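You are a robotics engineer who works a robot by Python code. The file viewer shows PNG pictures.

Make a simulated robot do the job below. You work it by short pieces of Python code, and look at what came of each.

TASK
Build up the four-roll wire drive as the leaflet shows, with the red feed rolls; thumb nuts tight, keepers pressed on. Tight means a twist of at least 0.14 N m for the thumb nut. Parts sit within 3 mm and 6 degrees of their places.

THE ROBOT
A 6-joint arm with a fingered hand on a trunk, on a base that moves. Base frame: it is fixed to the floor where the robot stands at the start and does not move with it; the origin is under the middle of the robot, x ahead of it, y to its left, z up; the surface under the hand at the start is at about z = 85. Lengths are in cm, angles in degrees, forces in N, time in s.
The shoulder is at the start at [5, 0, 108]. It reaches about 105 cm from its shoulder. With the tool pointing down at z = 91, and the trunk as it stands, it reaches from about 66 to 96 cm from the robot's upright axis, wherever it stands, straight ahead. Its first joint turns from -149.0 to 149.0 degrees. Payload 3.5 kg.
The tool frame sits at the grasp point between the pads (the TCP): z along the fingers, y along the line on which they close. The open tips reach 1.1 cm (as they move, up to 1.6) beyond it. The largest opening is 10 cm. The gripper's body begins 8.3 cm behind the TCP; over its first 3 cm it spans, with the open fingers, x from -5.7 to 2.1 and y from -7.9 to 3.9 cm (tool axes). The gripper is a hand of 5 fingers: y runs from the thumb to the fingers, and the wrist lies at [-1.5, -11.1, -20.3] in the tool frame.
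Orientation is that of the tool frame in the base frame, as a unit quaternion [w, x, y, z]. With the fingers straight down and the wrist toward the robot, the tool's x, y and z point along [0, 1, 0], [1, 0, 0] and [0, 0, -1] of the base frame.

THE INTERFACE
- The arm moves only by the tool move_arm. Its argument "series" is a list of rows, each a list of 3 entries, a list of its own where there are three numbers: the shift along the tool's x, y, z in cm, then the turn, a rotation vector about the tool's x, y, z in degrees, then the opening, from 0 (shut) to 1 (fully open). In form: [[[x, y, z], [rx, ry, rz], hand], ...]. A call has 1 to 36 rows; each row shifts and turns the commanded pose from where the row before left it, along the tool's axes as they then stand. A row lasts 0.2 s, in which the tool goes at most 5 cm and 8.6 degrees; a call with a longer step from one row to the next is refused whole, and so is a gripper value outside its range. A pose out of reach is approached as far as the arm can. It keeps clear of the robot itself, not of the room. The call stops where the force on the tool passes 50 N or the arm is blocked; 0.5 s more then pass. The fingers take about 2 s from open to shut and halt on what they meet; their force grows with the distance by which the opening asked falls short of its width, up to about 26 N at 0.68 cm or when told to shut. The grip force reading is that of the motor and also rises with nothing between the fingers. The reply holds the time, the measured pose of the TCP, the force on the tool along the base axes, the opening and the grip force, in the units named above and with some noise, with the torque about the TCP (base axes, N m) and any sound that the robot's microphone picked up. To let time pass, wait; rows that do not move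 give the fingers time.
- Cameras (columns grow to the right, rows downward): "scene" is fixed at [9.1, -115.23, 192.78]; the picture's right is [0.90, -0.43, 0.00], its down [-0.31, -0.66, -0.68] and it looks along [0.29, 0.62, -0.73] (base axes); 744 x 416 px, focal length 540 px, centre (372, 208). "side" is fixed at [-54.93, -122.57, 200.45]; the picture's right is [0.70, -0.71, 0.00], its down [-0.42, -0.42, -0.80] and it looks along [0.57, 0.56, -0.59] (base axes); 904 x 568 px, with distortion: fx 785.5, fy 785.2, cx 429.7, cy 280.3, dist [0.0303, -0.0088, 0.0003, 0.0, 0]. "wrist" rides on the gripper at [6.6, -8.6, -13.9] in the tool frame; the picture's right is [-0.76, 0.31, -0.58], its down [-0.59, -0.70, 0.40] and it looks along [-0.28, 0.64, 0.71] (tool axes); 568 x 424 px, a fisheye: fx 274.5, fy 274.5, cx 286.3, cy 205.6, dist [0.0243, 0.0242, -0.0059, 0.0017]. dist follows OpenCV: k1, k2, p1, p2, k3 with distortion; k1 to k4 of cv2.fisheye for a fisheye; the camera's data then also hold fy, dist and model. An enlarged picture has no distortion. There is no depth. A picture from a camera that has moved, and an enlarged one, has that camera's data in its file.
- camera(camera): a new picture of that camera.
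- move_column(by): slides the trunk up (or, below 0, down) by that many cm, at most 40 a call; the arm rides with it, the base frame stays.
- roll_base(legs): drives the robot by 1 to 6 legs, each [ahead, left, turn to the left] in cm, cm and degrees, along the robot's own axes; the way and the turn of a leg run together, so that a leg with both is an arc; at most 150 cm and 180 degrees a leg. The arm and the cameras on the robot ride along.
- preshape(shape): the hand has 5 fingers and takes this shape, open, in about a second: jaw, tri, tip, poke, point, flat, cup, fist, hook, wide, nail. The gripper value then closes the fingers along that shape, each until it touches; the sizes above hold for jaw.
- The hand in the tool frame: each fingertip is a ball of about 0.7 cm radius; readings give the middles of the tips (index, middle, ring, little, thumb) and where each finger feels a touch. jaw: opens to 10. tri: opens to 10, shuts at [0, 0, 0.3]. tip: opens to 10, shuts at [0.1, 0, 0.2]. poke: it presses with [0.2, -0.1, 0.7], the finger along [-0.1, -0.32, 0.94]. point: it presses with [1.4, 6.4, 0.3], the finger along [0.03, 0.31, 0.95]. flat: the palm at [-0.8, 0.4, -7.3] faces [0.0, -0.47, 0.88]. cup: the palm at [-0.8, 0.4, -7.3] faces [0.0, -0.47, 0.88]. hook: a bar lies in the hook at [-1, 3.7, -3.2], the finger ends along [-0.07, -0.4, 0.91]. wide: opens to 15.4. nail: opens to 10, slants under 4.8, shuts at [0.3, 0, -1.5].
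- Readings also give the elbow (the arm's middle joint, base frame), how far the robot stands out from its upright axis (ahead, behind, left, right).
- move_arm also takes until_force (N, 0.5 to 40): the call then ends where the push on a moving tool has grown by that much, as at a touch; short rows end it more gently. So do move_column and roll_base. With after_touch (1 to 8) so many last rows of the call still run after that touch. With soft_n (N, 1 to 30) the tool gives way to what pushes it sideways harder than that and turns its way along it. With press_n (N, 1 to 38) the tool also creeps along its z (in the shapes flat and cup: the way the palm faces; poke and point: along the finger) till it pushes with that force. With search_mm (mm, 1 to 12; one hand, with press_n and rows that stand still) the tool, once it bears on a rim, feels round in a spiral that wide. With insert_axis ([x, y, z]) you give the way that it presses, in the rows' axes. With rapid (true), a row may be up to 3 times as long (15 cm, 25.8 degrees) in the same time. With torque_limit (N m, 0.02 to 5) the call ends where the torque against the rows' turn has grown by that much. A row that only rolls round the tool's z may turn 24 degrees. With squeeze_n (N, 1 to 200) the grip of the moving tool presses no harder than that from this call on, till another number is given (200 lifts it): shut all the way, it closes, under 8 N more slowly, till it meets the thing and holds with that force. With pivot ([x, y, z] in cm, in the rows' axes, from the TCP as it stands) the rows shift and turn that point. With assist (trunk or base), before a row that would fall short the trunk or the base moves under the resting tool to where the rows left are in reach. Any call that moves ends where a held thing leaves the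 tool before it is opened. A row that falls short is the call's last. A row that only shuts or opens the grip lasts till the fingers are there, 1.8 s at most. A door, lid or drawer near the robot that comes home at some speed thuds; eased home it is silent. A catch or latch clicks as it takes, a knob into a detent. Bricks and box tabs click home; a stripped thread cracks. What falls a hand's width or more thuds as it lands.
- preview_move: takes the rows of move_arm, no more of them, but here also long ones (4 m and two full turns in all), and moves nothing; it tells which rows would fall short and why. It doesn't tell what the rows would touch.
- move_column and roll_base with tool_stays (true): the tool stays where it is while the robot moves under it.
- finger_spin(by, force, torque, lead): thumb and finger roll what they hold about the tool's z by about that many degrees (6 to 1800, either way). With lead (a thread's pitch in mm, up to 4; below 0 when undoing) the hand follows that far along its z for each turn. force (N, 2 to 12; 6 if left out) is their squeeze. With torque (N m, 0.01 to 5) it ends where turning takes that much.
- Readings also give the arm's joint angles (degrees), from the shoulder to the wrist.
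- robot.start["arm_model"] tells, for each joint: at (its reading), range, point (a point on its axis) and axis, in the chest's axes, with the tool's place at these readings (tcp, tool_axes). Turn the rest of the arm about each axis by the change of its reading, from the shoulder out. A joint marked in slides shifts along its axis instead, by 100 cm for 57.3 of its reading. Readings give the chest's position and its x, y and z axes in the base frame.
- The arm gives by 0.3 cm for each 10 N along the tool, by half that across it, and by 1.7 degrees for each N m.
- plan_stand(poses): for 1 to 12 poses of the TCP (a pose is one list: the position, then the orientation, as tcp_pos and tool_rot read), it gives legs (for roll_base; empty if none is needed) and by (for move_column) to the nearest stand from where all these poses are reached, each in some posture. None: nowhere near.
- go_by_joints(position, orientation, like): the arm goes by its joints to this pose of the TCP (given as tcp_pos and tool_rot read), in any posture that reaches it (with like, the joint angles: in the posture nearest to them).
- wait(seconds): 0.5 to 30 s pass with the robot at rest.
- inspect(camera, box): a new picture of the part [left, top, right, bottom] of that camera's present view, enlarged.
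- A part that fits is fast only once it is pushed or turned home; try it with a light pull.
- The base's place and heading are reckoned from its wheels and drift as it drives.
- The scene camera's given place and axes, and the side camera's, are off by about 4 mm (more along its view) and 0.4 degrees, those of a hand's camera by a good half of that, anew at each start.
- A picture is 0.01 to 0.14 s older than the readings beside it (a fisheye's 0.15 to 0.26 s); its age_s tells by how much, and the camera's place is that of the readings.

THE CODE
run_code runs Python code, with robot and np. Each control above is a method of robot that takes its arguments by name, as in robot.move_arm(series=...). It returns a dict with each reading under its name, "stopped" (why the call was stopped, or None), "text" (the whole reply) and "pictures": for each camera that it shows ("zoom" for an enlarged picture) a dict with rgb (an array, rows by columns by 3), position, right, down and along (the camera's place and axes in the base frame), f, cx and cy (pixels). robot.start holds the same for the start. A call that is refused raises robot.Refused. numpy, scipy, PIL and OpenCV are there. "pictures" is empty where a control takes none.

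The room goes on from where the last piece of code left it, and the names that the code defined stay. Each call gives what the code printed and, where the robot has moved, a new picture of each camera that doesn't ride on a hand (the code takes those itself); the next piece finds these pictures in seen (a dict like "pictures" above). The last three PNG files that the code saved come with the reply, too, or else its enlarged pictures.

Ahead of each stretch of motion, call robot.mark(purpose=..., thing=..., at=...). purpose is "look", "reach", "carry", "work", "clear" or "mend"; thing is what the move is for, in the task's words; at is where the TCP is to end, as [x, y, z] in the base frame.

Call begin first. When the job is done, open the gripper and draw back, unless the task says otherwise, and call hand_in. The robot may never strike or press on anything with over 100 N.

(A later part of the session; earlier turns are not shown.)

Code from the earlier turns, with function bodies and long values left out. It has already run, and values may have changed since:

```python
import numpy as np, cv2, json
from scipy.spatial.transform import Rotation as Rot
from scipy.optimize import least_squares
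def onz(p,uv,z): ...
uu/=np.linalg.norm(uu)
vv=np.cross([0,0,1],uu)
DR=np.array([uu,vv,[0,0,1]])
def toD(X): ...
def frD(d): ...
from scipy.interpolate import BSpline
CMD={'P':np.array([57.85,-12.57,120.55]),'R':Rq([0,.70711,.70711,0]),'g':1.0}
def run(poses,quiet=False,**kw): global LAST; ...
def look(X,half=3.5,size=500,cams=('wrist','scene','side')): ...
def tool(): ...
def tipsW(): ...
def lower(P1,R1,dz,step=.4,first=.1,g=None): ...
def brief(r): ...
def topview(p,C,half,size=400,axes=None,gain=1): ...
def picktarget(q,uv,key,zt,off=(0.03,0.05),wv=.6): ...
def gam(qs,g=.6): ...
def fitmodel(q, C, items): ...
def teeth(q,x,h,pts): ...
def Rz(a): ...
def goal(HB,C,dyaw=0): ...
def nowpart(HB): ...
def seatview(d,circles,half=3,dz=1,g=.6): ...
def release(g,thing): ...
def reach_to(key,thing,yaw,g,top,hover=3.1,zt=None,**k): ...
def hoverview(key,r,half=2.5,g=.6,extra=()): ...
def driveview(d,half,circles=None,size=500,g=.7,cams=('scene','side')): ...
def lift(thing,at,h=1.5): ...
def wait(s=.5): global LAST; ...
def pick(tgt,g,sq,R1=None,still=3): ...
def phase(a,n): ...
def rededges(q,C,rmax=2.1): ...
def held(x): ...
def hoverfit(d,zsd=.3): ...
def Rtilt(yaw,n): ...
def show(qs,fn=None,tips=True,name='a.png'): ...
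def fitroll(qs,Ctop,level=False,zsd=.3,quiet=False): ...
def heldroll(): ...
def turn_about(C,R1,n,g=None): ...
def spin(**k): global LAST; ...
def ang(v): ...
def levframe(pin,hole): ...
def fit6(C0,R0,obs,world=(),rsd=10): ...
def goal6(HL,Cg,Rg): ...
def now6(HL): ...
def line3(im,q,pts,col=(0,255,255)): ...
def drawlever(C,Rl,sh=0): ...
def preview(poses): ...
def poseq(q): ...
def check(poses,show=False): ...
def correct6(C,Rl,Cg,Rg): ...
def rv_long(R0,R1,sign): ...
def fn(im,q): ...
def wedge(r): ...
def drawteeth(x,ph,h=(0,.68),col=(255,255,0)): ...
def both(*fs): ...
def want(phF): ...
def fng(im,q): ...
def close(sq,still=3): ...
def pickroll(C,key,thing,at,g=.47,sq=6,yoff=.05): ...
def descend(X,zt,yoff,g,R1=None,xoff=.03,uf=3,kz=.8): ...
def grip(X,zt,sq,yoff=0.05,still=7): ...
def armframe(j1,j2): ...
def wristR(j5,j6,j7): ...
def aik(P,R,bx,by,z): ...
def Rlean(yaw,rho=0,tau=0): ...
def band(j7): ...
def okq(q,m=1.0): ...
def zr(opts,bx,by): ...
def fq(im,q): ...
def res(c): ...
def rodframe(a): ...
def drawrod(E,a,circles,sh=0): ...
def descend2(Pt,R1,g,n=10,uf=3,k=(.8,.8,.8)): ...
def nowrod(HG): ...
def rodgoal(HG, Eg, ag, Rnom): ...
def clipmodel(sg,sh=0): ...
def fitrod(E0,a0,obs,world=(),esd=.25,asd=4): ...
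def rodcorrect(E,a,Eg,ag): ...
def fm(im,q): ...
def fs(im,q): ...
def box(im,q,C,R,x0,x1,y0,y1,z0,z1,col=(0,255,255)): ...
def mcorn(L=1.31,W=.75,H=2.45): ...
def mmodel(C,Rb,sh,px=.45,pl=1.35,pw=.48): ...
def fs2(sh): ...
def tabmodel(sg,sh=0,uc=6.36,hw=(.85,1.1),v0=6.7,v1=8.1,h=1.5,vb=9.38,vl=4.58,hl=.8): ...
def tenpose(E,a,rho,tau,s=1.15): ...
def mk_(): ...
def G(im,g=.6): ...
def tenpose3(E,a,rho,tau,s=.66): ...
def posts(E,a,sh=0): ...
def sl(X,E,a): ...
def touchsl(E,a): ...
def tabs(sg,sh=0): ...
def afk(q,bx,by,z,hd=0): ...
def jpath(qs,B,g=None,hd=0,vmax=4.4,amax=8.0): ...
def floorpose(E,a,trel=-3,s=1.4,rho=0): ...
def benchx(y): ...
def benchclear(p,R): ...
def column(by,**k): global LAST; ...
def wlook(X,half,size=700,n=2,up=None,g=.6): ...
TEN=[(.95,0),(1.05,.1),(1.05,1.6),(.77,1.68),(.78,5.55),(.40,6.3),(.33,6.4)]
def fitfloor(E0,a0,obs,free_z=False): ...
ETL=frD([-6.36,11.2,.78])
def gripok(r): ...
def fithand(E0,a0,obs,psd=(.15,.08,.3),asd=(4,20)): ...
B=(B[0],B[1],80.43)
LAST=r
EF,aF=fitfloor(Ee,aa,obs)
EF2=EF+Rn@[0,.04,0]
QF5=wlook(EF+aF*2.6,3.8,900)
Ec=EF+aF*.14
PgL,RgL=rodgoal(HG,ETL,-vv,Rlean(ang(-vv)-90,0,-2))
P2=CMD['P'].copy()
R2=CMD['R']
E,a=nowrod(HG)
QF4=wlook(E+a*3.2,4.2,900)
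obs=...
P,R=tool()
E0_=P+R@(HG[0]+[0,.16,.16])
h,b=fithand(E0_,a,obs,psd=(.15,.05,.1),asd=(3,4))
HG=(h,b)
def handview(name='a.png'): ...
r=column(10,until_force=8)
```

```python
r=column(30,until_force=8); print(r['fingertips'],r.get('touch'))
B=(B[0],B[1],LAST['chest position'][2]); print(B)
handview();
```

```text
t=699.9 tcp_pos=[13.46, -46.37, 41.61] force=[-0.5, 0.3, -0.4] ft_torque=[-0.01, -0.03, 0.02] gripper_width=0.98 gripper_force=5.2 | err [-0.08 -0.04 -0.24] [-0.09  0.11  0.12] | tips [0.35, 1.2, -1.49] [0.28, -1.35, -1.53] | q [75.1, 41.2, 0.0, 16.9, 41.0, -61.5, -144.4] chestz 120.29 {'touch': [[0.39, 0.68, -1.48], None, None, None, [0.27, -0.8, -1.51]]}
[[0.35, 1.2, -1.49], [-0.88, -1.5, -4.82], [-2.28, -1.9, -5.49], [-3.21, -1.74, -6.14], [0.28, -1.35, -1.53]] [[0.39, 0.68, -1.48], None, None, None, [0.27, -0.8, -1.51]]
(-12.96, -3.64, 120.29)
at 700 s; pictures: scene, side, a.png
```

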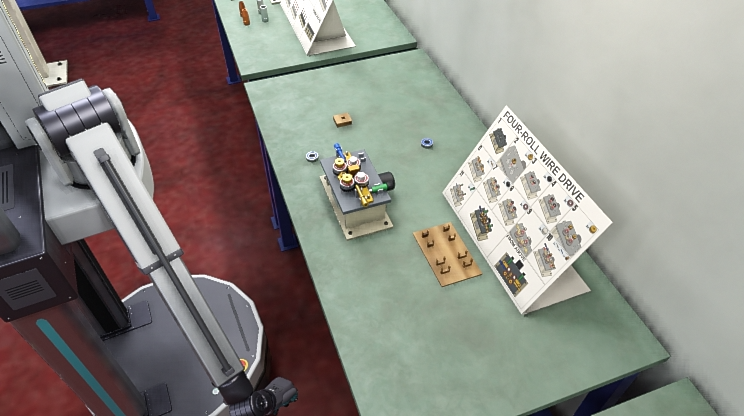

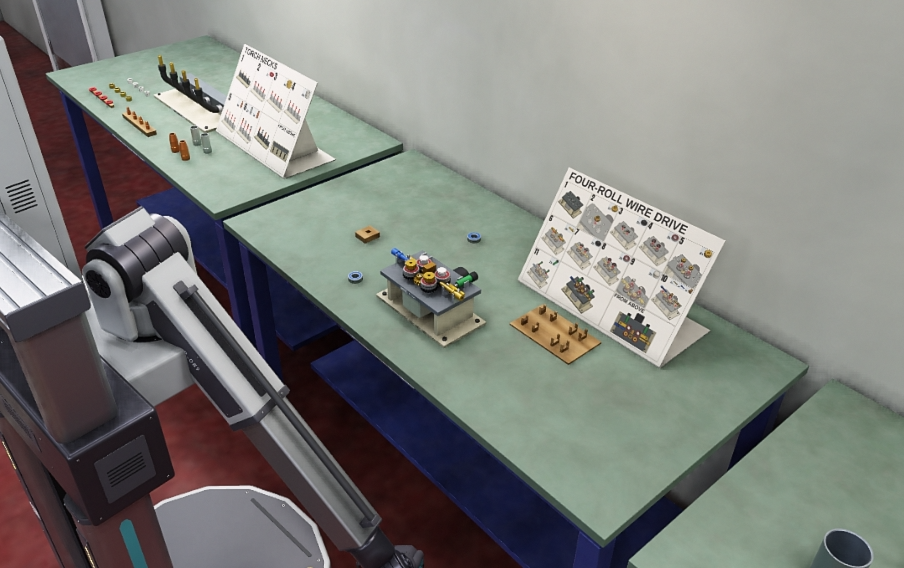

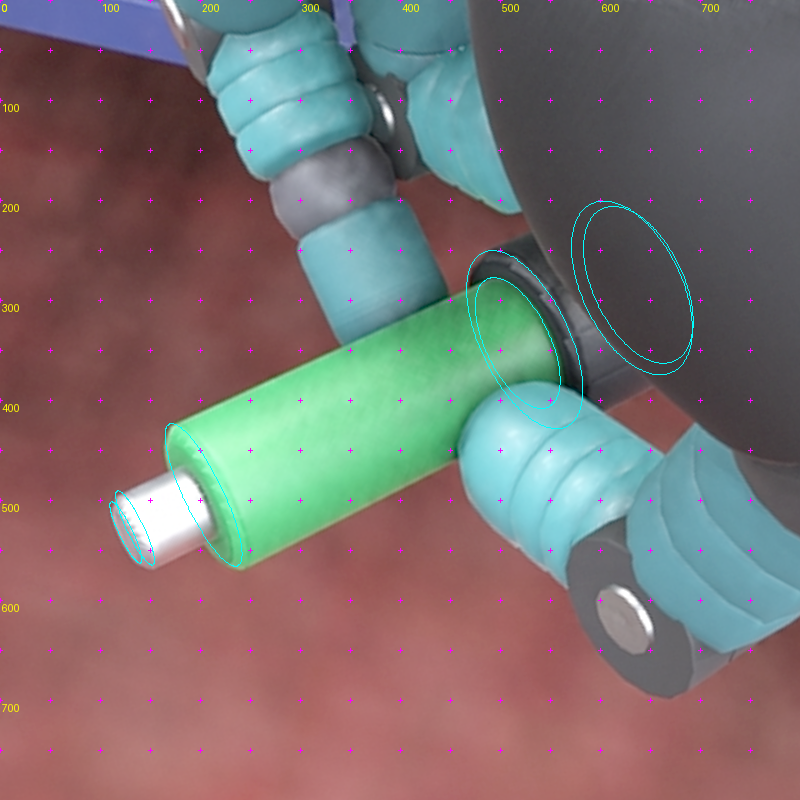

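```python
def ytr(R):
    # yaw, tau, rho with R = Rlean(yaw,rho,tau)
    s=least_squares(lambda x:Rot.from_matrix(Rlean(*x)@R.T).as_rotvec(),[ang(R[:,1]),0,0]); return s.x
def kpath(keys,N,a_=.18):
    K=np.array(keys,float); n=len(K); k=min(3,n-1); t=np.r_[np.zeros(k),np.linspace(0,1,n-k+1),np.ones(k)]; C=BSpline(t,K,k)(np.linspace(0,1,600))
    s=np.r_[0,np.cumsum(np.linalg.norm(np.diff(C,axis=0)*[1,1,1,.15,.15,.15],axis=1))]
    x=np.arange(1,N+1)/N; v=1/(1-a_); e=np.where(x<a_,v*x*x/(2*a_),np.where(x>1-a_,1-v*(1-x)**2/(2*a_),v*(x-a_/2)))
    Z=np.c_[[np.interp(e*s[-1],s,C[:,i]) for i in range(6)]].T
    return [(z[:3],Rlean(*z[3:]),CMD['g']) for z in Z]
y0=ytr(CMD['R']); print(y0)
k1=[[*CMD['P'],*y0],[13,-47,55,*y0],[12,-49,75,y0[0],0,-8],[11.5,-50,90,y0[0]+2,0,-10],[20,-50,91.5,48,0,-10],[32,-48,90.5,56,0,-10],[42,-45,90,64,0,-10]]
ps=kpath(k1,36)
for p,R_,g in ps: q=aik(p,R_,*B); print(p.round(1),q.round(0),okq(q),benchclear(p,R_).round(1))
print(np.max(np.linalg.norm(np.diff([p[0] for p in ps],axis=0),axis=1)),check(ps))
```

```text
[40.49  0.   -6.  ]
[ 13.5 -46.3  42.1] [  76.   41.   77.   41.  -62. -145.] True 21.3
[ 13.5 -46.4  42.7] [  76.   42.   77.   41.  -62. -144.] True 20.9
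[ 13.5 -46.4  43.7] [  76.   42.   76.   40.  -63. -144.] True 20.0
[ 13.4 -46.5  45.1] [  76.   43.   75.   40.  -63. -144.] True 18.8
[ 13.3 -46.6  46.9] [  76.   44.   74.   40.  -64. -143.] True 17.3
[ 13.2 -46.7  49.1] [  76.   45.   72.   39.  -65. -142.] True 15.5
[ 13.1 -46.9  51.6] [  76.   47.   71.   39.  -66. -141.] True 13.6
[ 13.  -47.1  54.2] [  77.   48.   69.   39.  -68. -140.] True 12.0
[ 12.9 -47.3  56.8] [  77.   50.   67.   38.  -69. -140.] True 10.7
[ 12.8 -47.5  59.4] [  77.   52.   66.   38.  -70. -139.] True 10.0
[ 12.6 -47.7  62. ] [  77.   54.   64.   37.  -72. -138.] True 9.2
[ 12.5 -48.   64.6] [  77.   56.   63.   37.  -74. -137.] True 8.4
[ 12.4 -48.2  67.2] [  78.   58.   62.   37.  -75. -136.] True 8.4
[ 12.3 -48.4  69.8] [  78.   60.   60.   36.  -77. -135.] True 8.5
[ 12.2 -48.7  72.4] [  78.   62.   59.   36.  -79. -134.] True 8.3
[ 12.1 -48.9  75. ] [  78.   65.   58.   36.  -81. -133.] True 7.8
[ 12.  -49.1  77.6] [  78.   67.   57.   36.  -83. -132.] True 7.9
[ 11.9 -49.3  80.2] [  79.   70.   56.   36.  -85. -131.] True 7.9
[ 12.  -49.5  82.8] [  79.   72.   56.   36.  -87. -130.] True 7.8
[ 12.3 -49.7  85.4] [  78.   75.   55.   36.  -89. -129.] True 7.5
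[ 13.1 -49.8  87.9] [  78.   77.   55.   36.  -91. -128.] True 7.2
[ 14.8 -49.9  89.8] [  76.   79.   55.   36.  -92. -126.] True 6.8
[ 17.2 -49.9  90.7] [  73.   80.   56.   36.  -92. -125.] True 6.1
[ 19.8 -49.7  91. ] [  70.   81.   57.   37.  -92. -124.] True 5.8
[ 22.4 -49.4  91. ] [  68.   81.   58.   37.  -92. -123.] True 5.9
[ 25.  -49.   90.9] [  65.   81.   59.   37.  -91. -123.] True 4.7
[ 27.5 -48.6  90.8] [  63.   81.   60.   37.  -91. -122.] True 4.2
[ 30.1 -48.1  90.7] [  60.   81.   61.   37.  -90. -121.] True 4.1
[ 32.6 -47.5  90.5] [  58.   81.   62.   37.  -90. -121.] True 3.9
[ 35.1 -46.9  90.4] [  56.   81.   63.   37.  -90. -121.] True 3.8
[ 37.2 -46.4  90.3] [  54.   81.   65.   37.  -90. -120.] True 3.6
[ 38.9 -45.9  90.2] [  52.   81.   65.   37.  -90. -120.] True 3.5
[ 40.3 -45.5  90.1] [  51.   81.   66.   37.  -90. -120.] True 3.5
[ 41.2 -45.2  90. ] [  50.   81.   67.   37.  -90. -120.] True 3.4
[ 41.8 -45.1  90. ] [  50.   81.   67.   37.  -90. -120.] True 3.4
[ 42. -45.  90.] [  49.   81.   67.   37.  -90. -120.] True 3.4
2.6113897181102375 True
at 700 s; pictures: scene, side
```

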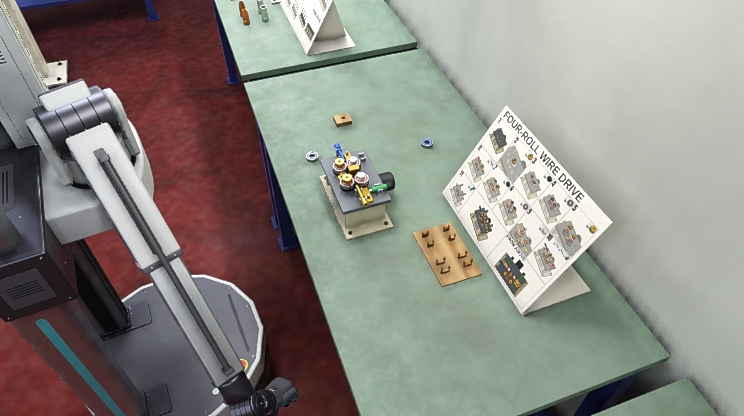

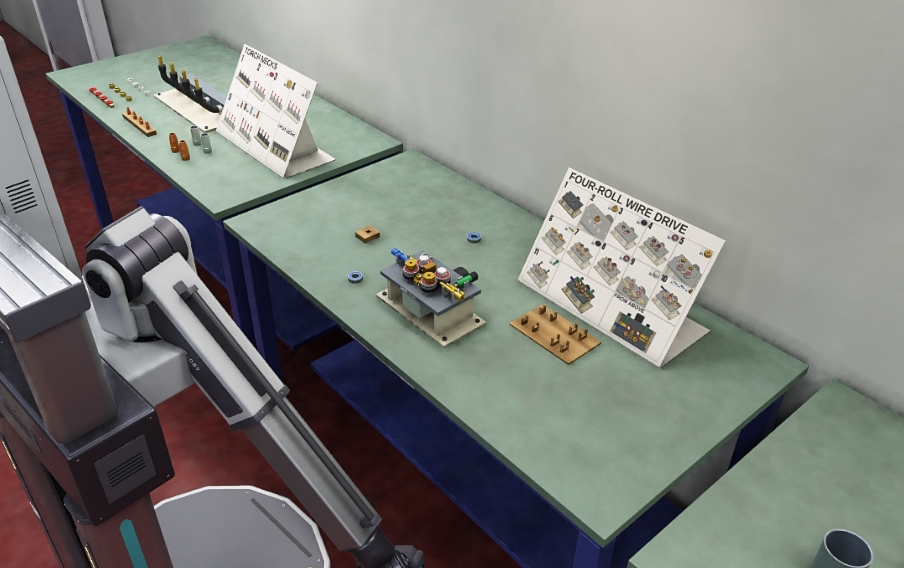

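```python
r=run(ps); print(r['fingertips'],r.get('touch'))
handview('b.png')
E,a=nowrod(HG)
QG=gam(look(E+a*3.2,4.3,660),.6); show(QG,drawrod(E,a,TEN,np.zeros(3)),tips=False)
```

```text
t=707.6 tcp_pos=[41.98, -45.04, 89.68] force=[0.1, 0.6, -0.6] ft_torque=[0.0, -0.01, -0.03] gripper_width=0.92 gripper_force=5.7 | err [-0.02 -0.04 -0.32] [-0.08 -0.1   0.13] | tips [0.35, 1.2, -1.49] [0.28, -1.35, -1.53] | q [49.0, 81.1, 0.0, 11.1, 37.5, -89.1, -119.8] chestz 120.36 {'touch': [[0.44, 0.72, -1.47], None, None, None, [0.36, -0.74, -1.46]]}
[[0.35, 1.2, -1.49], [-0.88, -1.5, -4.82], [-2.28, -1.9, -5.49], [-3.21, -1.74, -6.14], [0.28, -1.35, -1.53]] [[0.44, 0.72, -1.47], None, None, None, [0.36, -0.74, -1.46]]
at 708 s; pictures: scene, side, b.png, a.png
```

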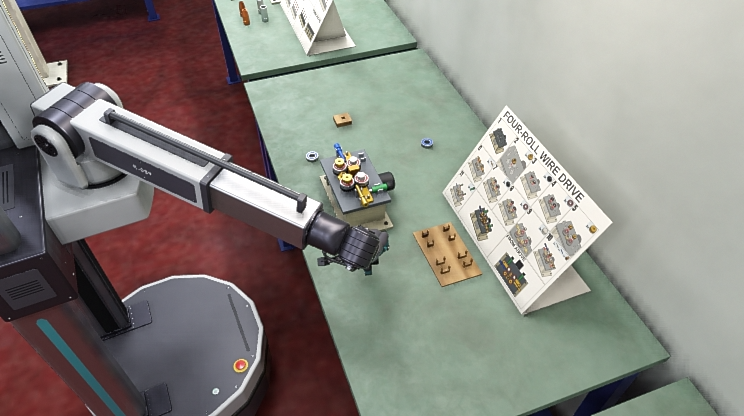

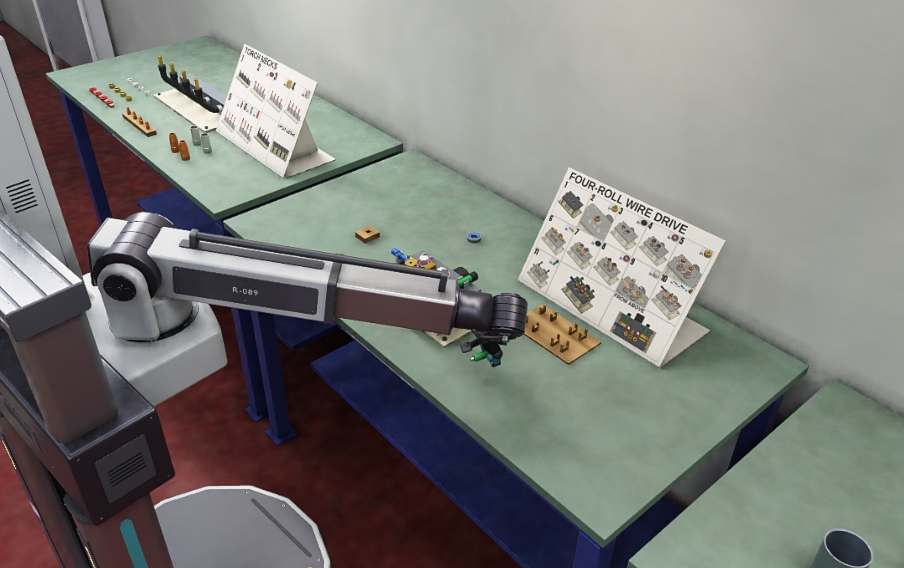

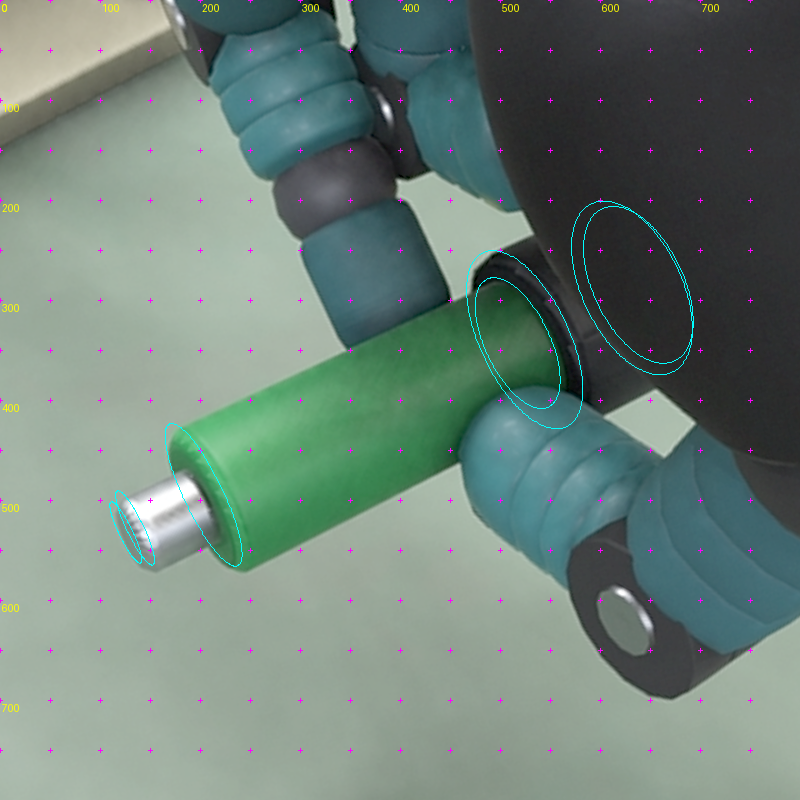

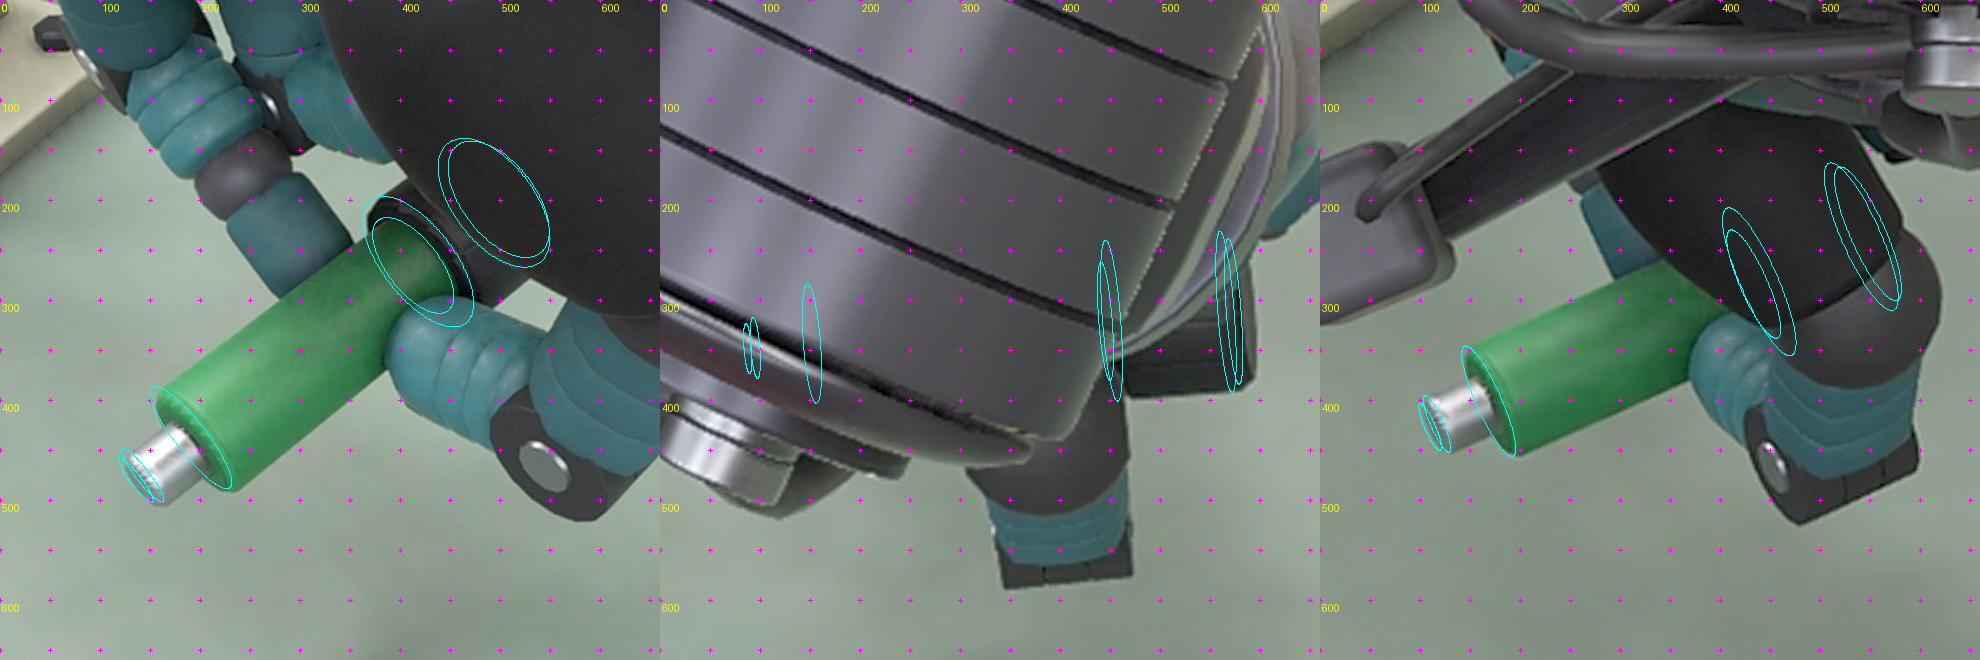

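```python
obs=[(QG[0],.33,6.4,[(123,462),(163,506)]),(QG[0],.78,5.55,[(160,391),(232,491)]),(QG[0],.77,1.68,[(380,222),(410,222),(440,255),(456,290)]),(QG[0],1.05,1.6,[(367,218),(388,198)]),
     (QG[2],.33,6.4,[(102,405),(125,451)]),(QG[2],.78,5.55,[(150,347),(198,457)]),(QG[1],1.05,.1,[(580,392)]),(QG[1],1.05,1.6,[(470,399)]),(QG[1],.95,0,[(594,350)])]
E1,a1,sh=fitrod(E,a,obs,esd=.1,asd=2); P,R=tool(); HG=(R.T@(E1-P),R.T@a1); HSH=R.T@sh; print(HG,HSH)
ag=-vv+np.array([0,0,-.025]); ag/=np.linalg.norm(ag)
PgL,RgL=rodgoal(HG,frD([-6.36,11.33,2.85]),ag,Rlean(ang(-vv)-90,0,-3)); PgL=PgL+[0,0,.25]; yL=ytr(RgL); print(PgL,yL)
y0=ytr(CMD['R'])
k2=[[*CMD['P'],*y0],[49,-43.5,92,70,0,-10],[56,-39,98.8,78,0,-11],[57.6,-28,99.3,83,0,-11],[57.4,-18,99,yL[0],0,-9],[PgL[0]+.4,PgL[1],98,yL[0],0,-6],[*PgL,*yL]]
ps=kpath(k2,28,.22)
for p,R_,g in ps: q=aik(p,R_,*B); print(p.round(1),q.round(0),band(q[5]).round(0),okq(q),'nose',toD(p+R_@(HG[0]+HG[1]*6.4)).round(1),'idx',toD(p+R_@[.3,3.5,-1.5]).round(1),'th',toD(p+R_@[.3,-4,-1.2]).round(1))
print(check(ps+[(PgL-[0,0,2.2],RgL,0)]))
```

```text
end [25.7   0.08 -2.33] axis [-0.34 -0.92 -0.17] wshift [ 0.07  0.03 -0.  ] sd [0.04 0.04 0.06 0.66 0.83] rms 0.9
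(array([-2.23, -0.04, -1.59]), array([ 1.  , -0.01, -0.01])) [-0.05  0.06  0.01]
[ 55.71 -14.86  95.35] [84.31 -0.01 -2.01]
[ 42.1 -45.   90. ] [  49.   81.   67.   37.  -90. -120.] 115.0 True nose [23.4 -5.7 -3. ] idx [21.4 -0.8 -2.5] th [28.4 -3.4 -2.7]
[ 42.6 -44.9  90.2] [  49.   82.   68.   37.  -90. -120.] 115.0 True nose [23.2 -5.2 -2.8] idx [21.2 -0.4 -2.3] th [28.3 -2.9 -2.6]
[ 43.3 -44.7  90.4] [  48.   82.   68.   37.  -90. -120.] 115.0 True nose [23.1 -4.5 -2.6] idx [21.   0.3 -2.1] th [28.1 -2.2 -2.4]
[ 44.3 -44.4  90.8] [  48.   82.   69.   37.  -90. -119.] 115.0 True nose [22.8 -3.6 -2.2] idx [20.6  1.2 -1.7] th [27.7 -1.1 -2. ]
[ 45.6 -44.1  91.3] [  47.   83.   69.   37.  -91. -119.] 115.0 True nose [22.4 -2.4 -1.7] idx [20.1  2.4 -1.2] th [27.3  0.2 -1.5]
[ 47.1 -43.5  92. ] [  45.   83.   70.   37.  -91. -119.] 115.0 True nose [21.8 -0.9 -1.1] idx [19.4  3.7 -0.5] th [26.7  1.7 -0.8]
[ 48.8 -42.9  92.8] [  44.   84.   71.   37.  -92. -119.] 115.0 True nose [21.1  0.6 -0.2] idx [18.6  5.2  0.3] th [25.9  3.4  0. ]
[ 50.3 -42.1  93.8] [  43.   85.   72.   37.  -93. -119.] 115.0 True nose [20.3  2.   0.7] idx [17.7  6.5  1.3] th [25.   4.9  1. ]
[ 51.7 -41.2  94.8] [  41.   86.   72.   38.  -93. -118.] 115.0 True nose [19.4  3.3  1.7] idx [16.6  7.7  2.3] th [24.   6.3  2. ]
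[ 53.  -40.1  95.8] [  40.   87.   73.   38.  -94. -118.] 115.0 True nose [18.3  4.4  2.8] idx [15.5  8.8  3.3] th [22.9  7.6  3. ]
[ 54.1 -38.9  96.8] [  39.   87.   73.   38.  -95. -118.] 115.0 True nose [17.1  5.4  3.7] idx [14.1  9.7  4.3] th [21.5  8.7  4. ]
[ 55.1 -37.4  97.7] [  37.   88.   73.   38.  -95. -117.] 115.0 True nose [15.6  6.2  4.6] idx [12.6 10.5  5.2] th [20.   9.6  4.9]
[ 55.9 -35.8  98.3] [  36.   89.   73.   38.  -95. -117.] 115.0 True nose [14.   6.9  5.2] idx [10.8 11.   5.8] th [18.3 10.3  5.5]
[ 56.4 -33.9  98.7] [  34.   89.   73.   38.  -95. -116.] 115.0 True nose [12.2  7.3  5.7] idx [ 9.  11.4  6.2] th [16.5 10.8  5.9]
[ 56.9 -32.   99. ] [  33.   89.   72.   38.  -95. -116.] 115.0 True nose [10.4  7.5  5.9] idx [ 7.1 11.6  6.5] th [14.5 11.1  6.2]
[ 57.1 -30.1  99.1] [  31.   89.   72.   38.  -95. -115.] 115.0 True nose [8.5 7.6 6.1] idx [ 5.1 11.6  6.6] th [12.6 11.3  6.3]
[ 57.3 -28.1  99.2] [  30.   89.   71.   38.  -95. -114.] 115.0 True nose [6.6 7.6 6.1] idx [ 3.1 11.6  6.7] th [10.6 11.3  6.4]
[ 57.4 -26.2  99.2] [  28.   89.   70.   38.  -94. -114.] 115.0 True nose [4.6 7.5 6.1] idx [ 1.2 11.4  6.7] th [ 8.7 11.3  6.4]
[ 57.4 -24.2  99.1] [  27.   89.   69.   38.  -94. -113.] 115.0 True nose [2.7 7.4 6.1] idx [-0.8 11.3  6.6] th [ 6.7 11.2  6.4]
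[ 57.4 -22.3  99.1] [  25.   89.   69.   38.  -93. -111.] 114.0 True nose [0.8 7.1 6.1] idx [-2.7 11.   6.6] th [ 4.8 11.   6.3]
[ 57.3 -20.3  98.9] [  24.   89.   68.   38.  -93. -110.] 112.0 True nose [-1.1  6.8  6. ] idx [-4.7 10.7  6.5] th [ 2.8 10.7  6.2]
[ 57.  -18.4  98.7] [  22.   89.   67.   38.  -93. -109.] 110.0 True nose [-3.   6.4  5.8] idx [-6.6 10.3  6.3] th [ 0.9 10.3  6. ]
[ 56.7 -16.7  98.3] [  21.   89.   67.   37.  -92. -107.] 108.0 True nose [-4.6  5.9  5.5] idx [-8.2  9.8  5.9] th [-0.7  9.8  5.6]
[ 56.3 -15.6  97.6] [  20.   88.   67.   37.  -93. -106.] 106.0 True nose [-5.7  5.5  4.9] idx [-9.3  9.4  5.2] th [-1.8  9.3  4.9]
[ 56.  -15.   96.7] [  20.   87.   67.   37.  -93. -105.] 105.0 True nose [-6.2  5.2  4.1] idx [-9.8  9.1  4.3] th [-2.3  9.   4. ]
[ 55.8 -14.9  96. ] [  20.   87.   67.   37.  -93. -105.] 104.0 True nose [-6.3  5.   3.5] idx [-9.9  8.9  3.5] th [-2.4  8.9  3.2]
[ 55.7 -14.9  95.5] [  19.   86.   67.   36.  -93. -105.] 104.0 True nose [-6.4  4.9  3.1] idx [-9.9  8.8  3.1] th [-2.4  8.8  2.8]
[ 55.7 -14.9  95.4] [  19.   86.   67.   36.  -94. -105.] 104.0 True nose [-6.4  4.9  2.9] idx [-9.9  8.8  2.9] th [-2.4  8.8  2.6]
True
at 708 s; pictures: scene, side
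```

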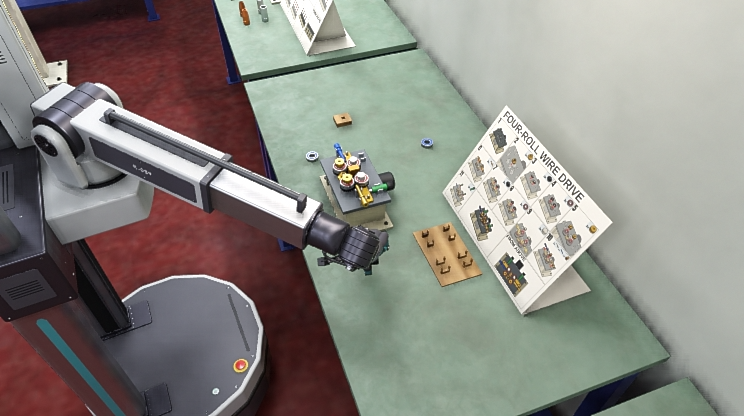

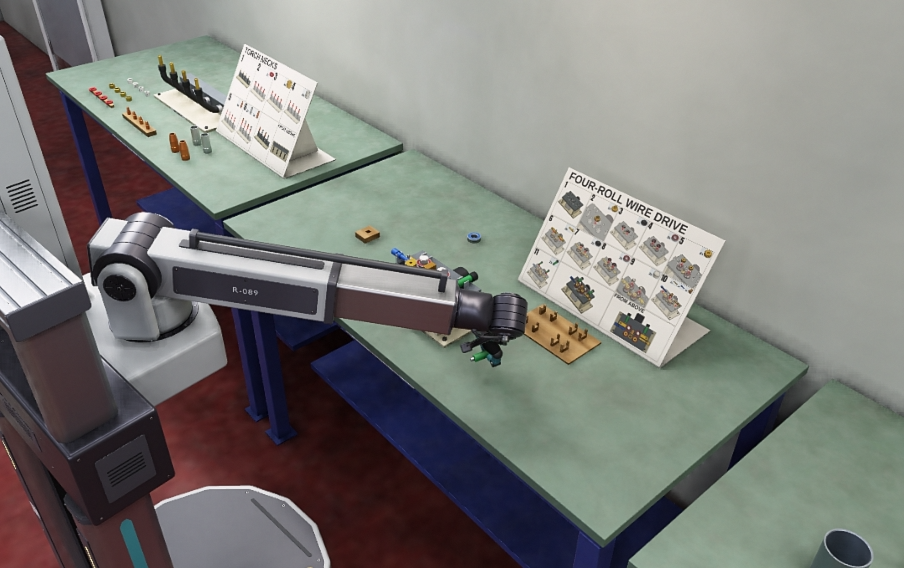

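```python
r=run(ps); print(r['fingertips'],r.get('touch'))
E,a=nowrod(HG); sh=tool()[1]@HSH; print(toD(E),DR@a)
QG=gam(look(frD([-6.36,7.8,1.8]),4.3,660),.6); show(QG,both(drawrod(E,a,TEN,sh),tabs(-1,sh)),tips=False)
```

```text
t=713.7 tcp_pos=[55.61, -14.77, 95.05] force=[0.7, -0.1, 0.2] ft_torque=[0.0, 0.01, -0.01] gripper_width=0.75 gripper_force=5.9 | err [-0.1   0.09 -0.3 ] [-0.15 -0.16  0.18] | tips [0.34, 1.08, -1.49] [0.25, -1.26, -1.48] | q [19.2, 85.8, 0.0, 11.2, 36.2, -93.1, -104.8] chestz 120.2 {'touch': [[0.45, 0.6, -1.23], None, None, None, [0.22, -0.59, -1.08]]}
[[0.34, 1.08, -1.49], [-0.88, -1.5, -4.82], [-2.28, -1.9, -5.49], [-3.21, -1.74, -6.14], [0.25, -1.26, -1.48]] [[0.45, 0.6, -1.23], None, None, None, [0.22, -0.59, -1.08]]
[-6.48 11.27  2.73] [ 0.   -1.   -0.03]
at 714 s; pictures: scene, side, a.png
```

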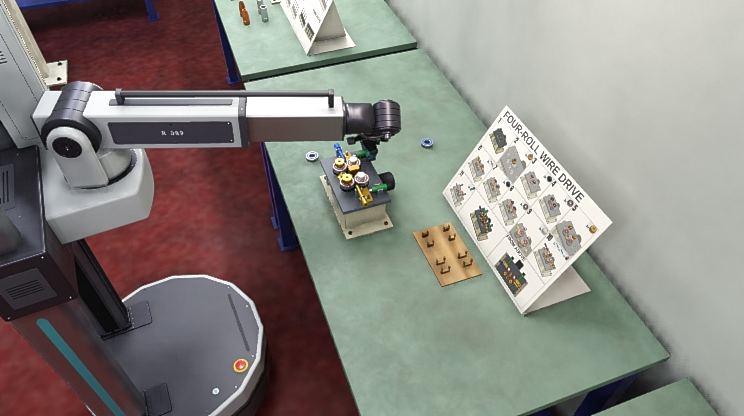

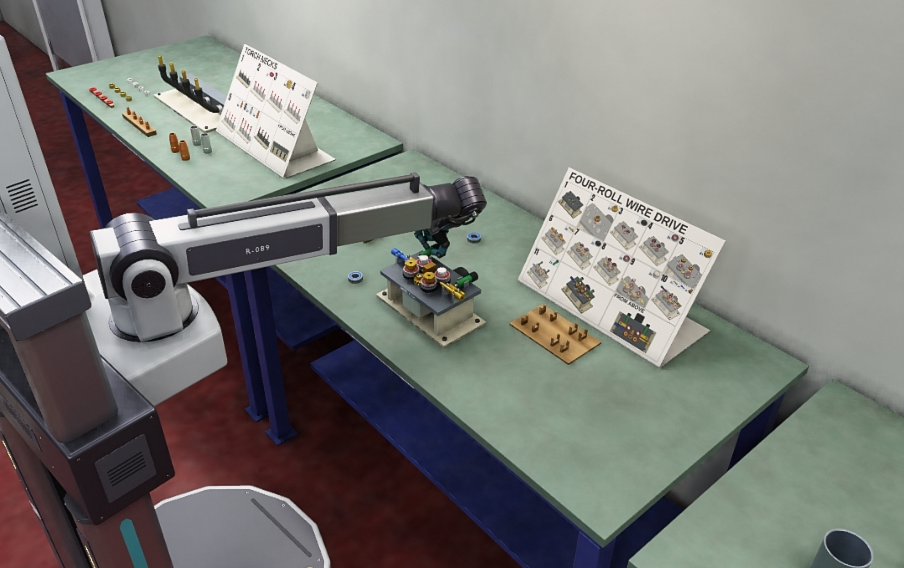

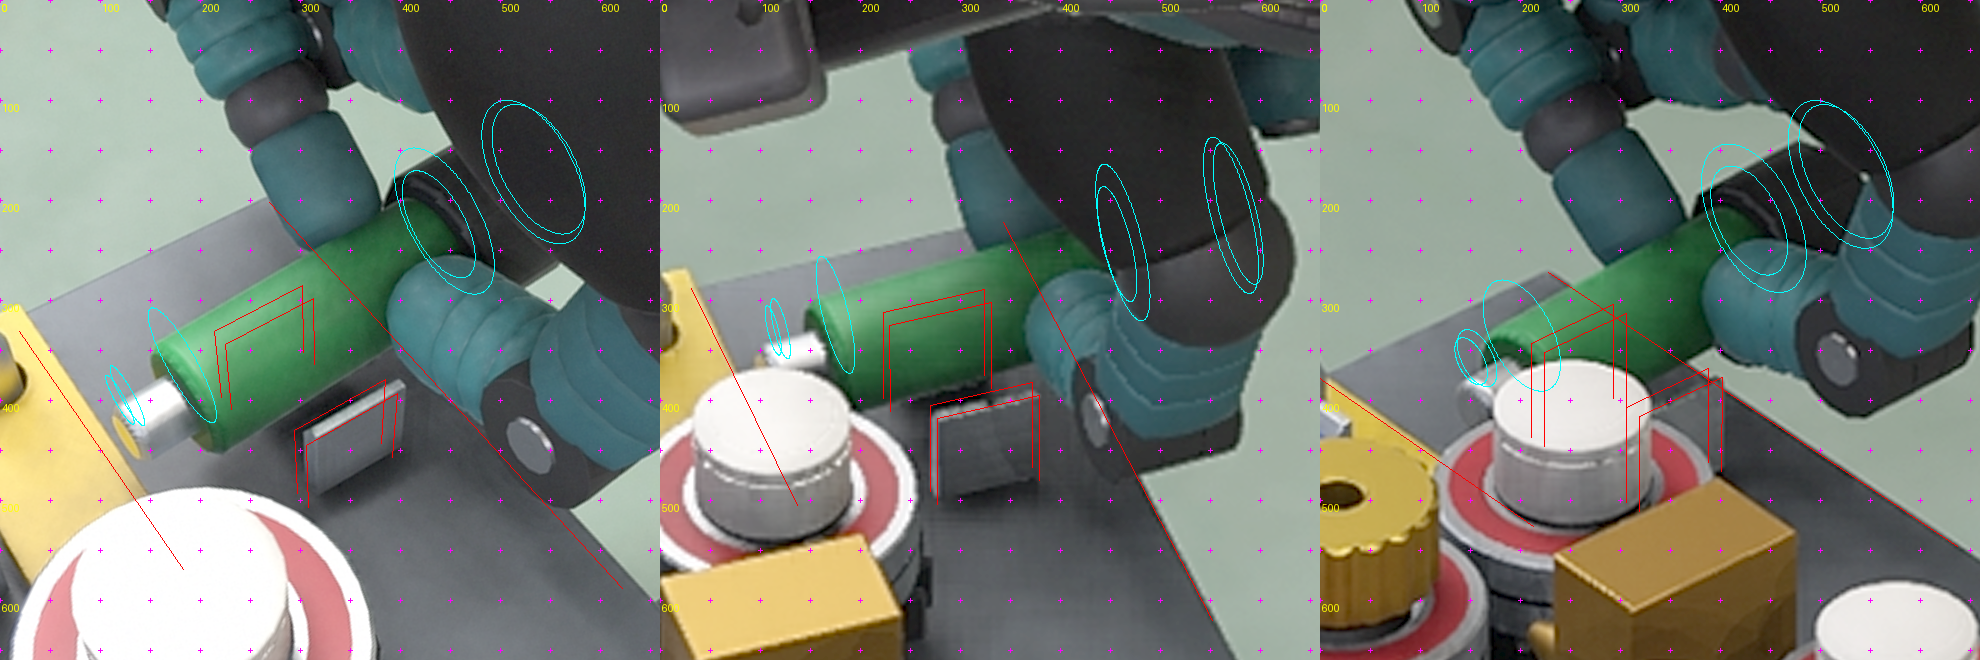

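```python
obs=[(QG[0],.33,6.4,[(112,416),(140,458)]),(QG[0],.78,5.55,[(156,346),(223,451)]),(QG[0],.77,1.68,[(398,202),(420,200),(450,226),(462,255)]),(QG[0],1.05,1.6,[(385,200),(400,173),(494,280)]),
     (QG[1],.78,5.55,[(156,298),(192,408)]),(QG[1],.4,6.3,[(106,345)]),(QG[2],.78,5.55,[(168,345),(185,324)]),(QG[2],.77,1.68,[(398,218),(420,207),(448,222)]),(QG[2],1.05,1.6,[(375,210),(393,185)]),(QG[2],.33,6.4,[(136,398)])]
wd=[(QG[0],frD([-5.26,6.7,1.5]),(315,441)),(QG[0],frD([-5.26,8.1,1.5]),(406,386)),(QG[0],frD([-5.26,6.7,0]),(319,497))]
E1,a1,sh1=fitrod(E-[0,0,.6],a,obs,wd,esd=.2,asd=3); print(ang(a1),np.degrees(np.arcsin(a1[2])))
print('nose',toD(E1+a1*6.4),'at tabs',toD(E1+a1*3.9),'knob front',toD(E1+a1*1.68))
print('tips',[toD(t) for t in tipsW()[[0,4]]])
for q,uv in ((QG[0],(22,315)),(QG[0],(143,492)),(QG[1],(28,270)),(QG[1],(80,372)),(QG[2],(15,380)),(QG[2],(118,455))):
    X=onz(q,uv,93.92+.8-(sh1[2] if q is QG[0] else 0))+(sh1 if q is QG[0] else 0); print(toD(X))
show(QG,both(drawrod(E1,a1,TEN,sh1),tabs(-1,sh1)),tips=False)
```

```text
end [-6.47 11.11  2.27] axis [ 0.04 -1.   -0.03] wshift [-0.03  0.02 -0.08] sd [0.03 0.04 0.06 0.54 0.71] rms 1.73
177.11966009447363 -1.9462994016198658
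nose [-6.2   4.72  2.05] at tabs [-6.3   7.22  2.14] knob front [-6.4   9.44  2.21]
tips [array([-7.6 ,  8.7 ,  2.53]), array([-5.26,  8.79,  2.53])]
[-9.66  4.77  0.8 ]
[-6.16  4.74  0.8 ]
[-9.87  4.78  0.8 ]
[-7.71  4.8   0.8 ]
[-9.25  4.84  0.8 ]
[-7.05  4.78  0.8 ]
at 714 s; pictures: a.png
```

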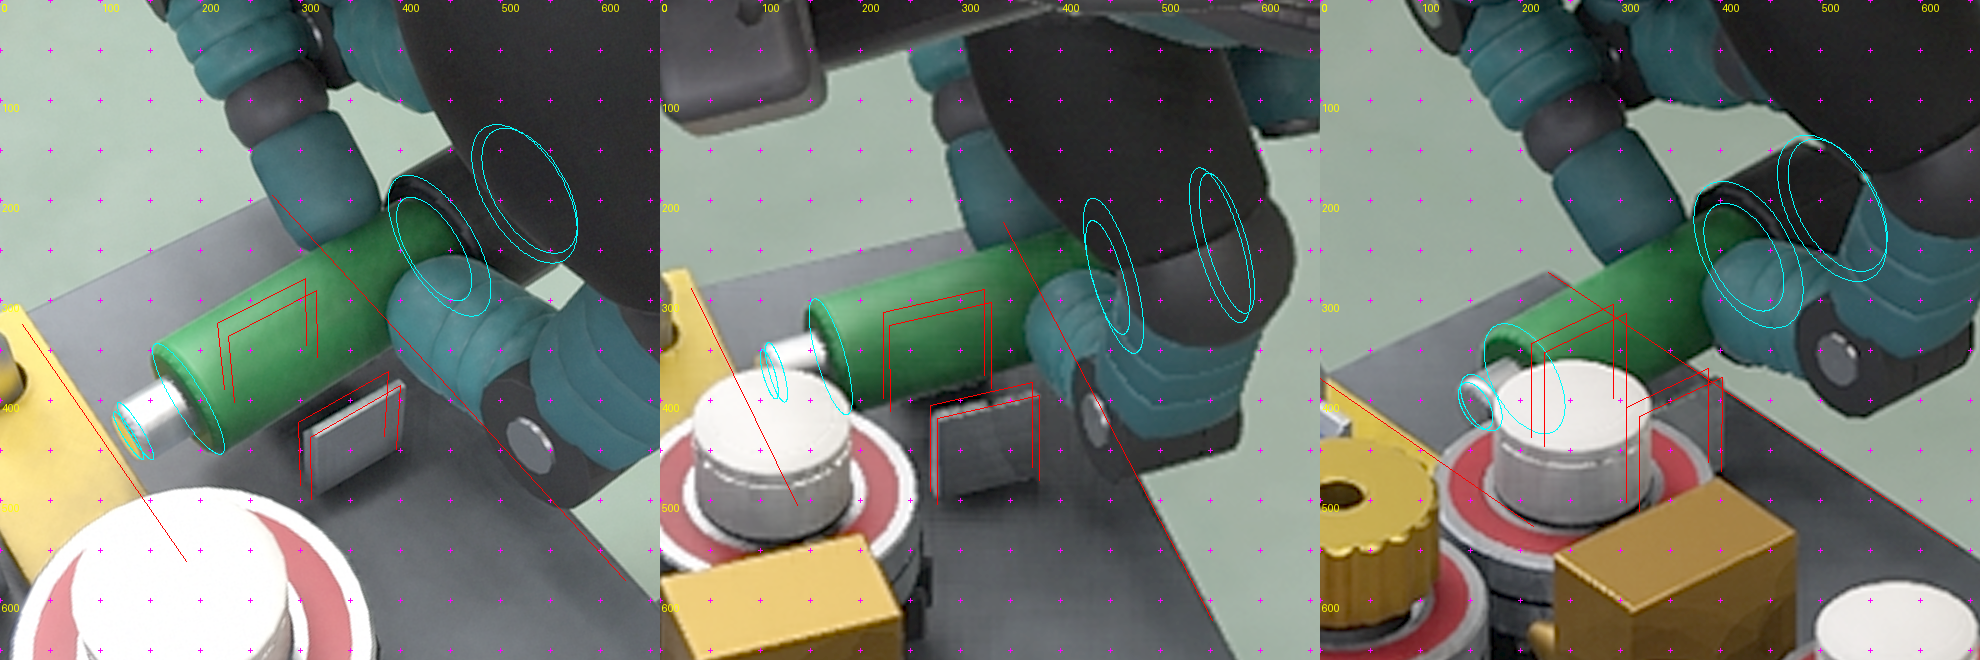

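```python
P,R=tool(); HG=(R.T@(E1-P),R.T@a1)
ag=-vv+np.array([0,0,-.025]); ag/=np.linalg.norm(ag)
P1,R1=rodcorrect(E1,a1,frD([-6.34,11.29,2.25]),ag); print(P1-CMD['P'],np.degrees(Rot.from_matrix(R1@CMD['R'].T).as_rotvec()))
r=run(lower(P1,R1,1.55,step=.3),until_force=2.5); print(r['fingertips'],r.get('touch'))
E,a=nowrod(HG); print(toD(E),DR@a)
ETL=frD([-6.35,11.2,.78])
QG=gam(look(frD([-6.36,7.8,.9]),4.3,660),.6); show(QG,both(drawrod(ETL,-vv,TEN,sh1),tabs(-1,sh1)),tips=False)
```

```text
[ 0.16 -0.06 -0.  ] [ 0.11  0.51 -2.47]
t=715.7 tcp_pos=[55.76, -14.76, 93.77] force=[-0.4, -1.4, 0.1] ft_torque=[0.0, -0.02, -0.01] gripper_width=0.74 gripper_force=5.6 | err [-0.11  0.16 -0.03] [-0.08 -0.22 -0.1 ] | tips [0.34, 1.08, -1.49] [0.25, -1.26, -1.48] | q [19.3, 84.7, 0.0, 11.2, 36.6, -91.1, -103.1] chestz 120.2 {'stopped': "stopped in row 7: the force on the tool changed by as much as was asked; the commanded pose now lies on the row's line, as far along as the tool got", 'touch': [[0.34, 0.8, -1.29], None, None, None, [0.16, -0.73, -1.13]]}
[[0.34, 1.08, -1.49], [-0.88, -1.5, -4.82], [-2.28, -1.9, -5.49], [-3.21, -1.74, -6.14], [0.25, -1.26, -1.48]] [[0.34, 0.8, -1.29], None, None, None, [0.16, -0.73, -1.13]]
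[-6.34 11.23  1.01] [-0.   -1.   -0.03]
at 716 s; pictures: scene, side, a.png
```

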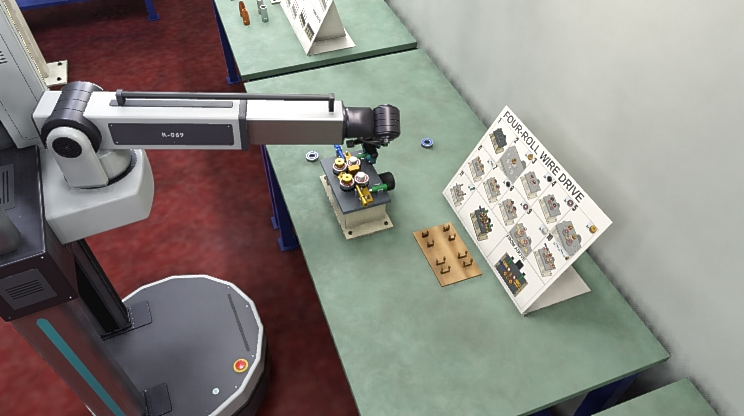

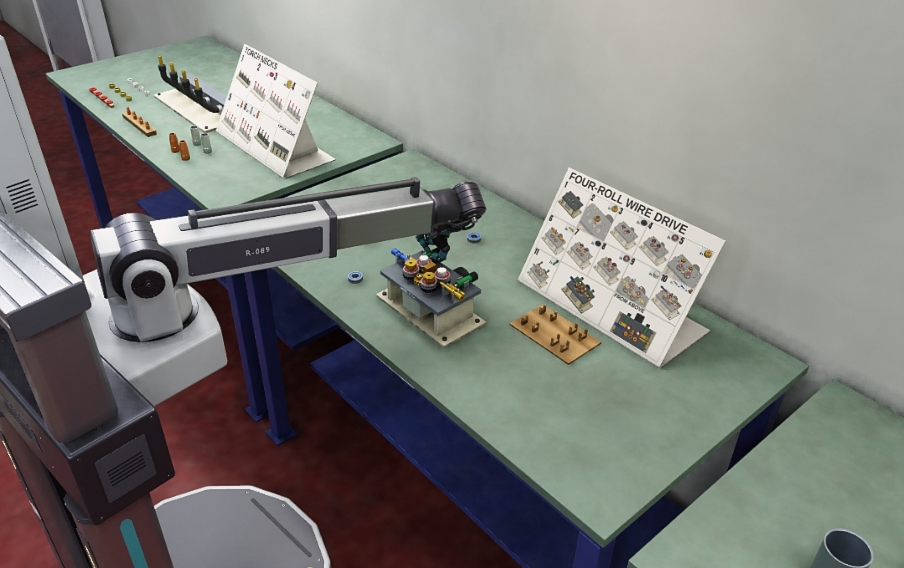

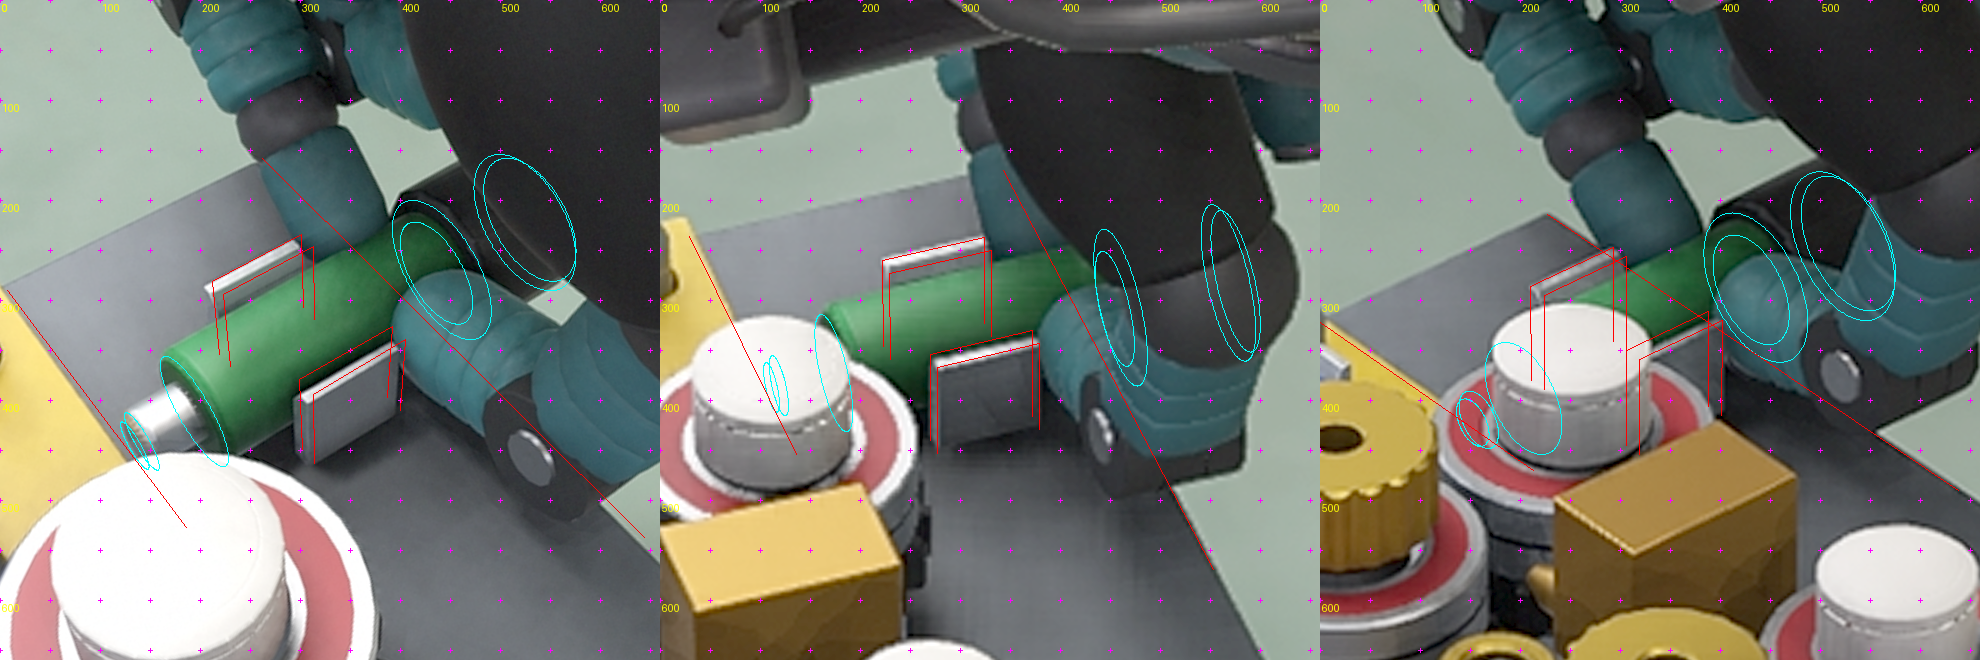

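```python
P=CMD['P'].copy(); R=CMD['R']
d=uu*.05-vv*.03
r=run([(P+d*f-[0,0,z],R,0) for f,z in ((.6,.06),(1,.14),(1,.22),(1,.28))],until_force=3); print(r['fingertips'],r.get('touch'))
E,a=nowrod(HG); print(toD(E),DR@a)
QG=gam(look(frD([-6.36,7.8,.9]),4.3,660),.6); show(QG,both(drawrod(ETL,-vv,TEN,sh1),tabs(-1,sh1)),tips=False)
```

```text
t=717.0 tcp_pos=[55.71, -14.79, 93.75] force=[0.2, 0.6, 1.7] ft_torque=[0.03, 0.06, -0.01] gripper_width=0.75 gripper_force=5.1 | err [-0.02  0.02  0.26] [-0.08 -0.22 -0.1 ] | tips [0.34, 1.08, -1.49] [0.25, -1.26, -1.48] | q [19.3, 84.7, 0.0, 11.2, 36.6, -91.1, -103.1] chestz 120.2 {'stopped': "stopped in row 4: the force on the tool changed by as much as was asked; the commanded pose now lies on the row's line, as far along as the tool got", 'touch': [[0.43, 0.72, -1.3], None, None, None, [0.17, -0.69, -1.17]]}
[[0.34, 1.08, -1.49], [-0.88, -1.5, -4.82], [-2.28, -1.9, -5.49], [-3.21, -1.74, -6.14], [0.25, -1.26, -1.48]] [[0.43, 0.72, -1.3], None, None, None, [0.17, -0.69, -1.17]]
[-6.31 11.18  0.99] [-0.   -1.   -0.03]
at 717 s; pictures: scene, side, a.png
```

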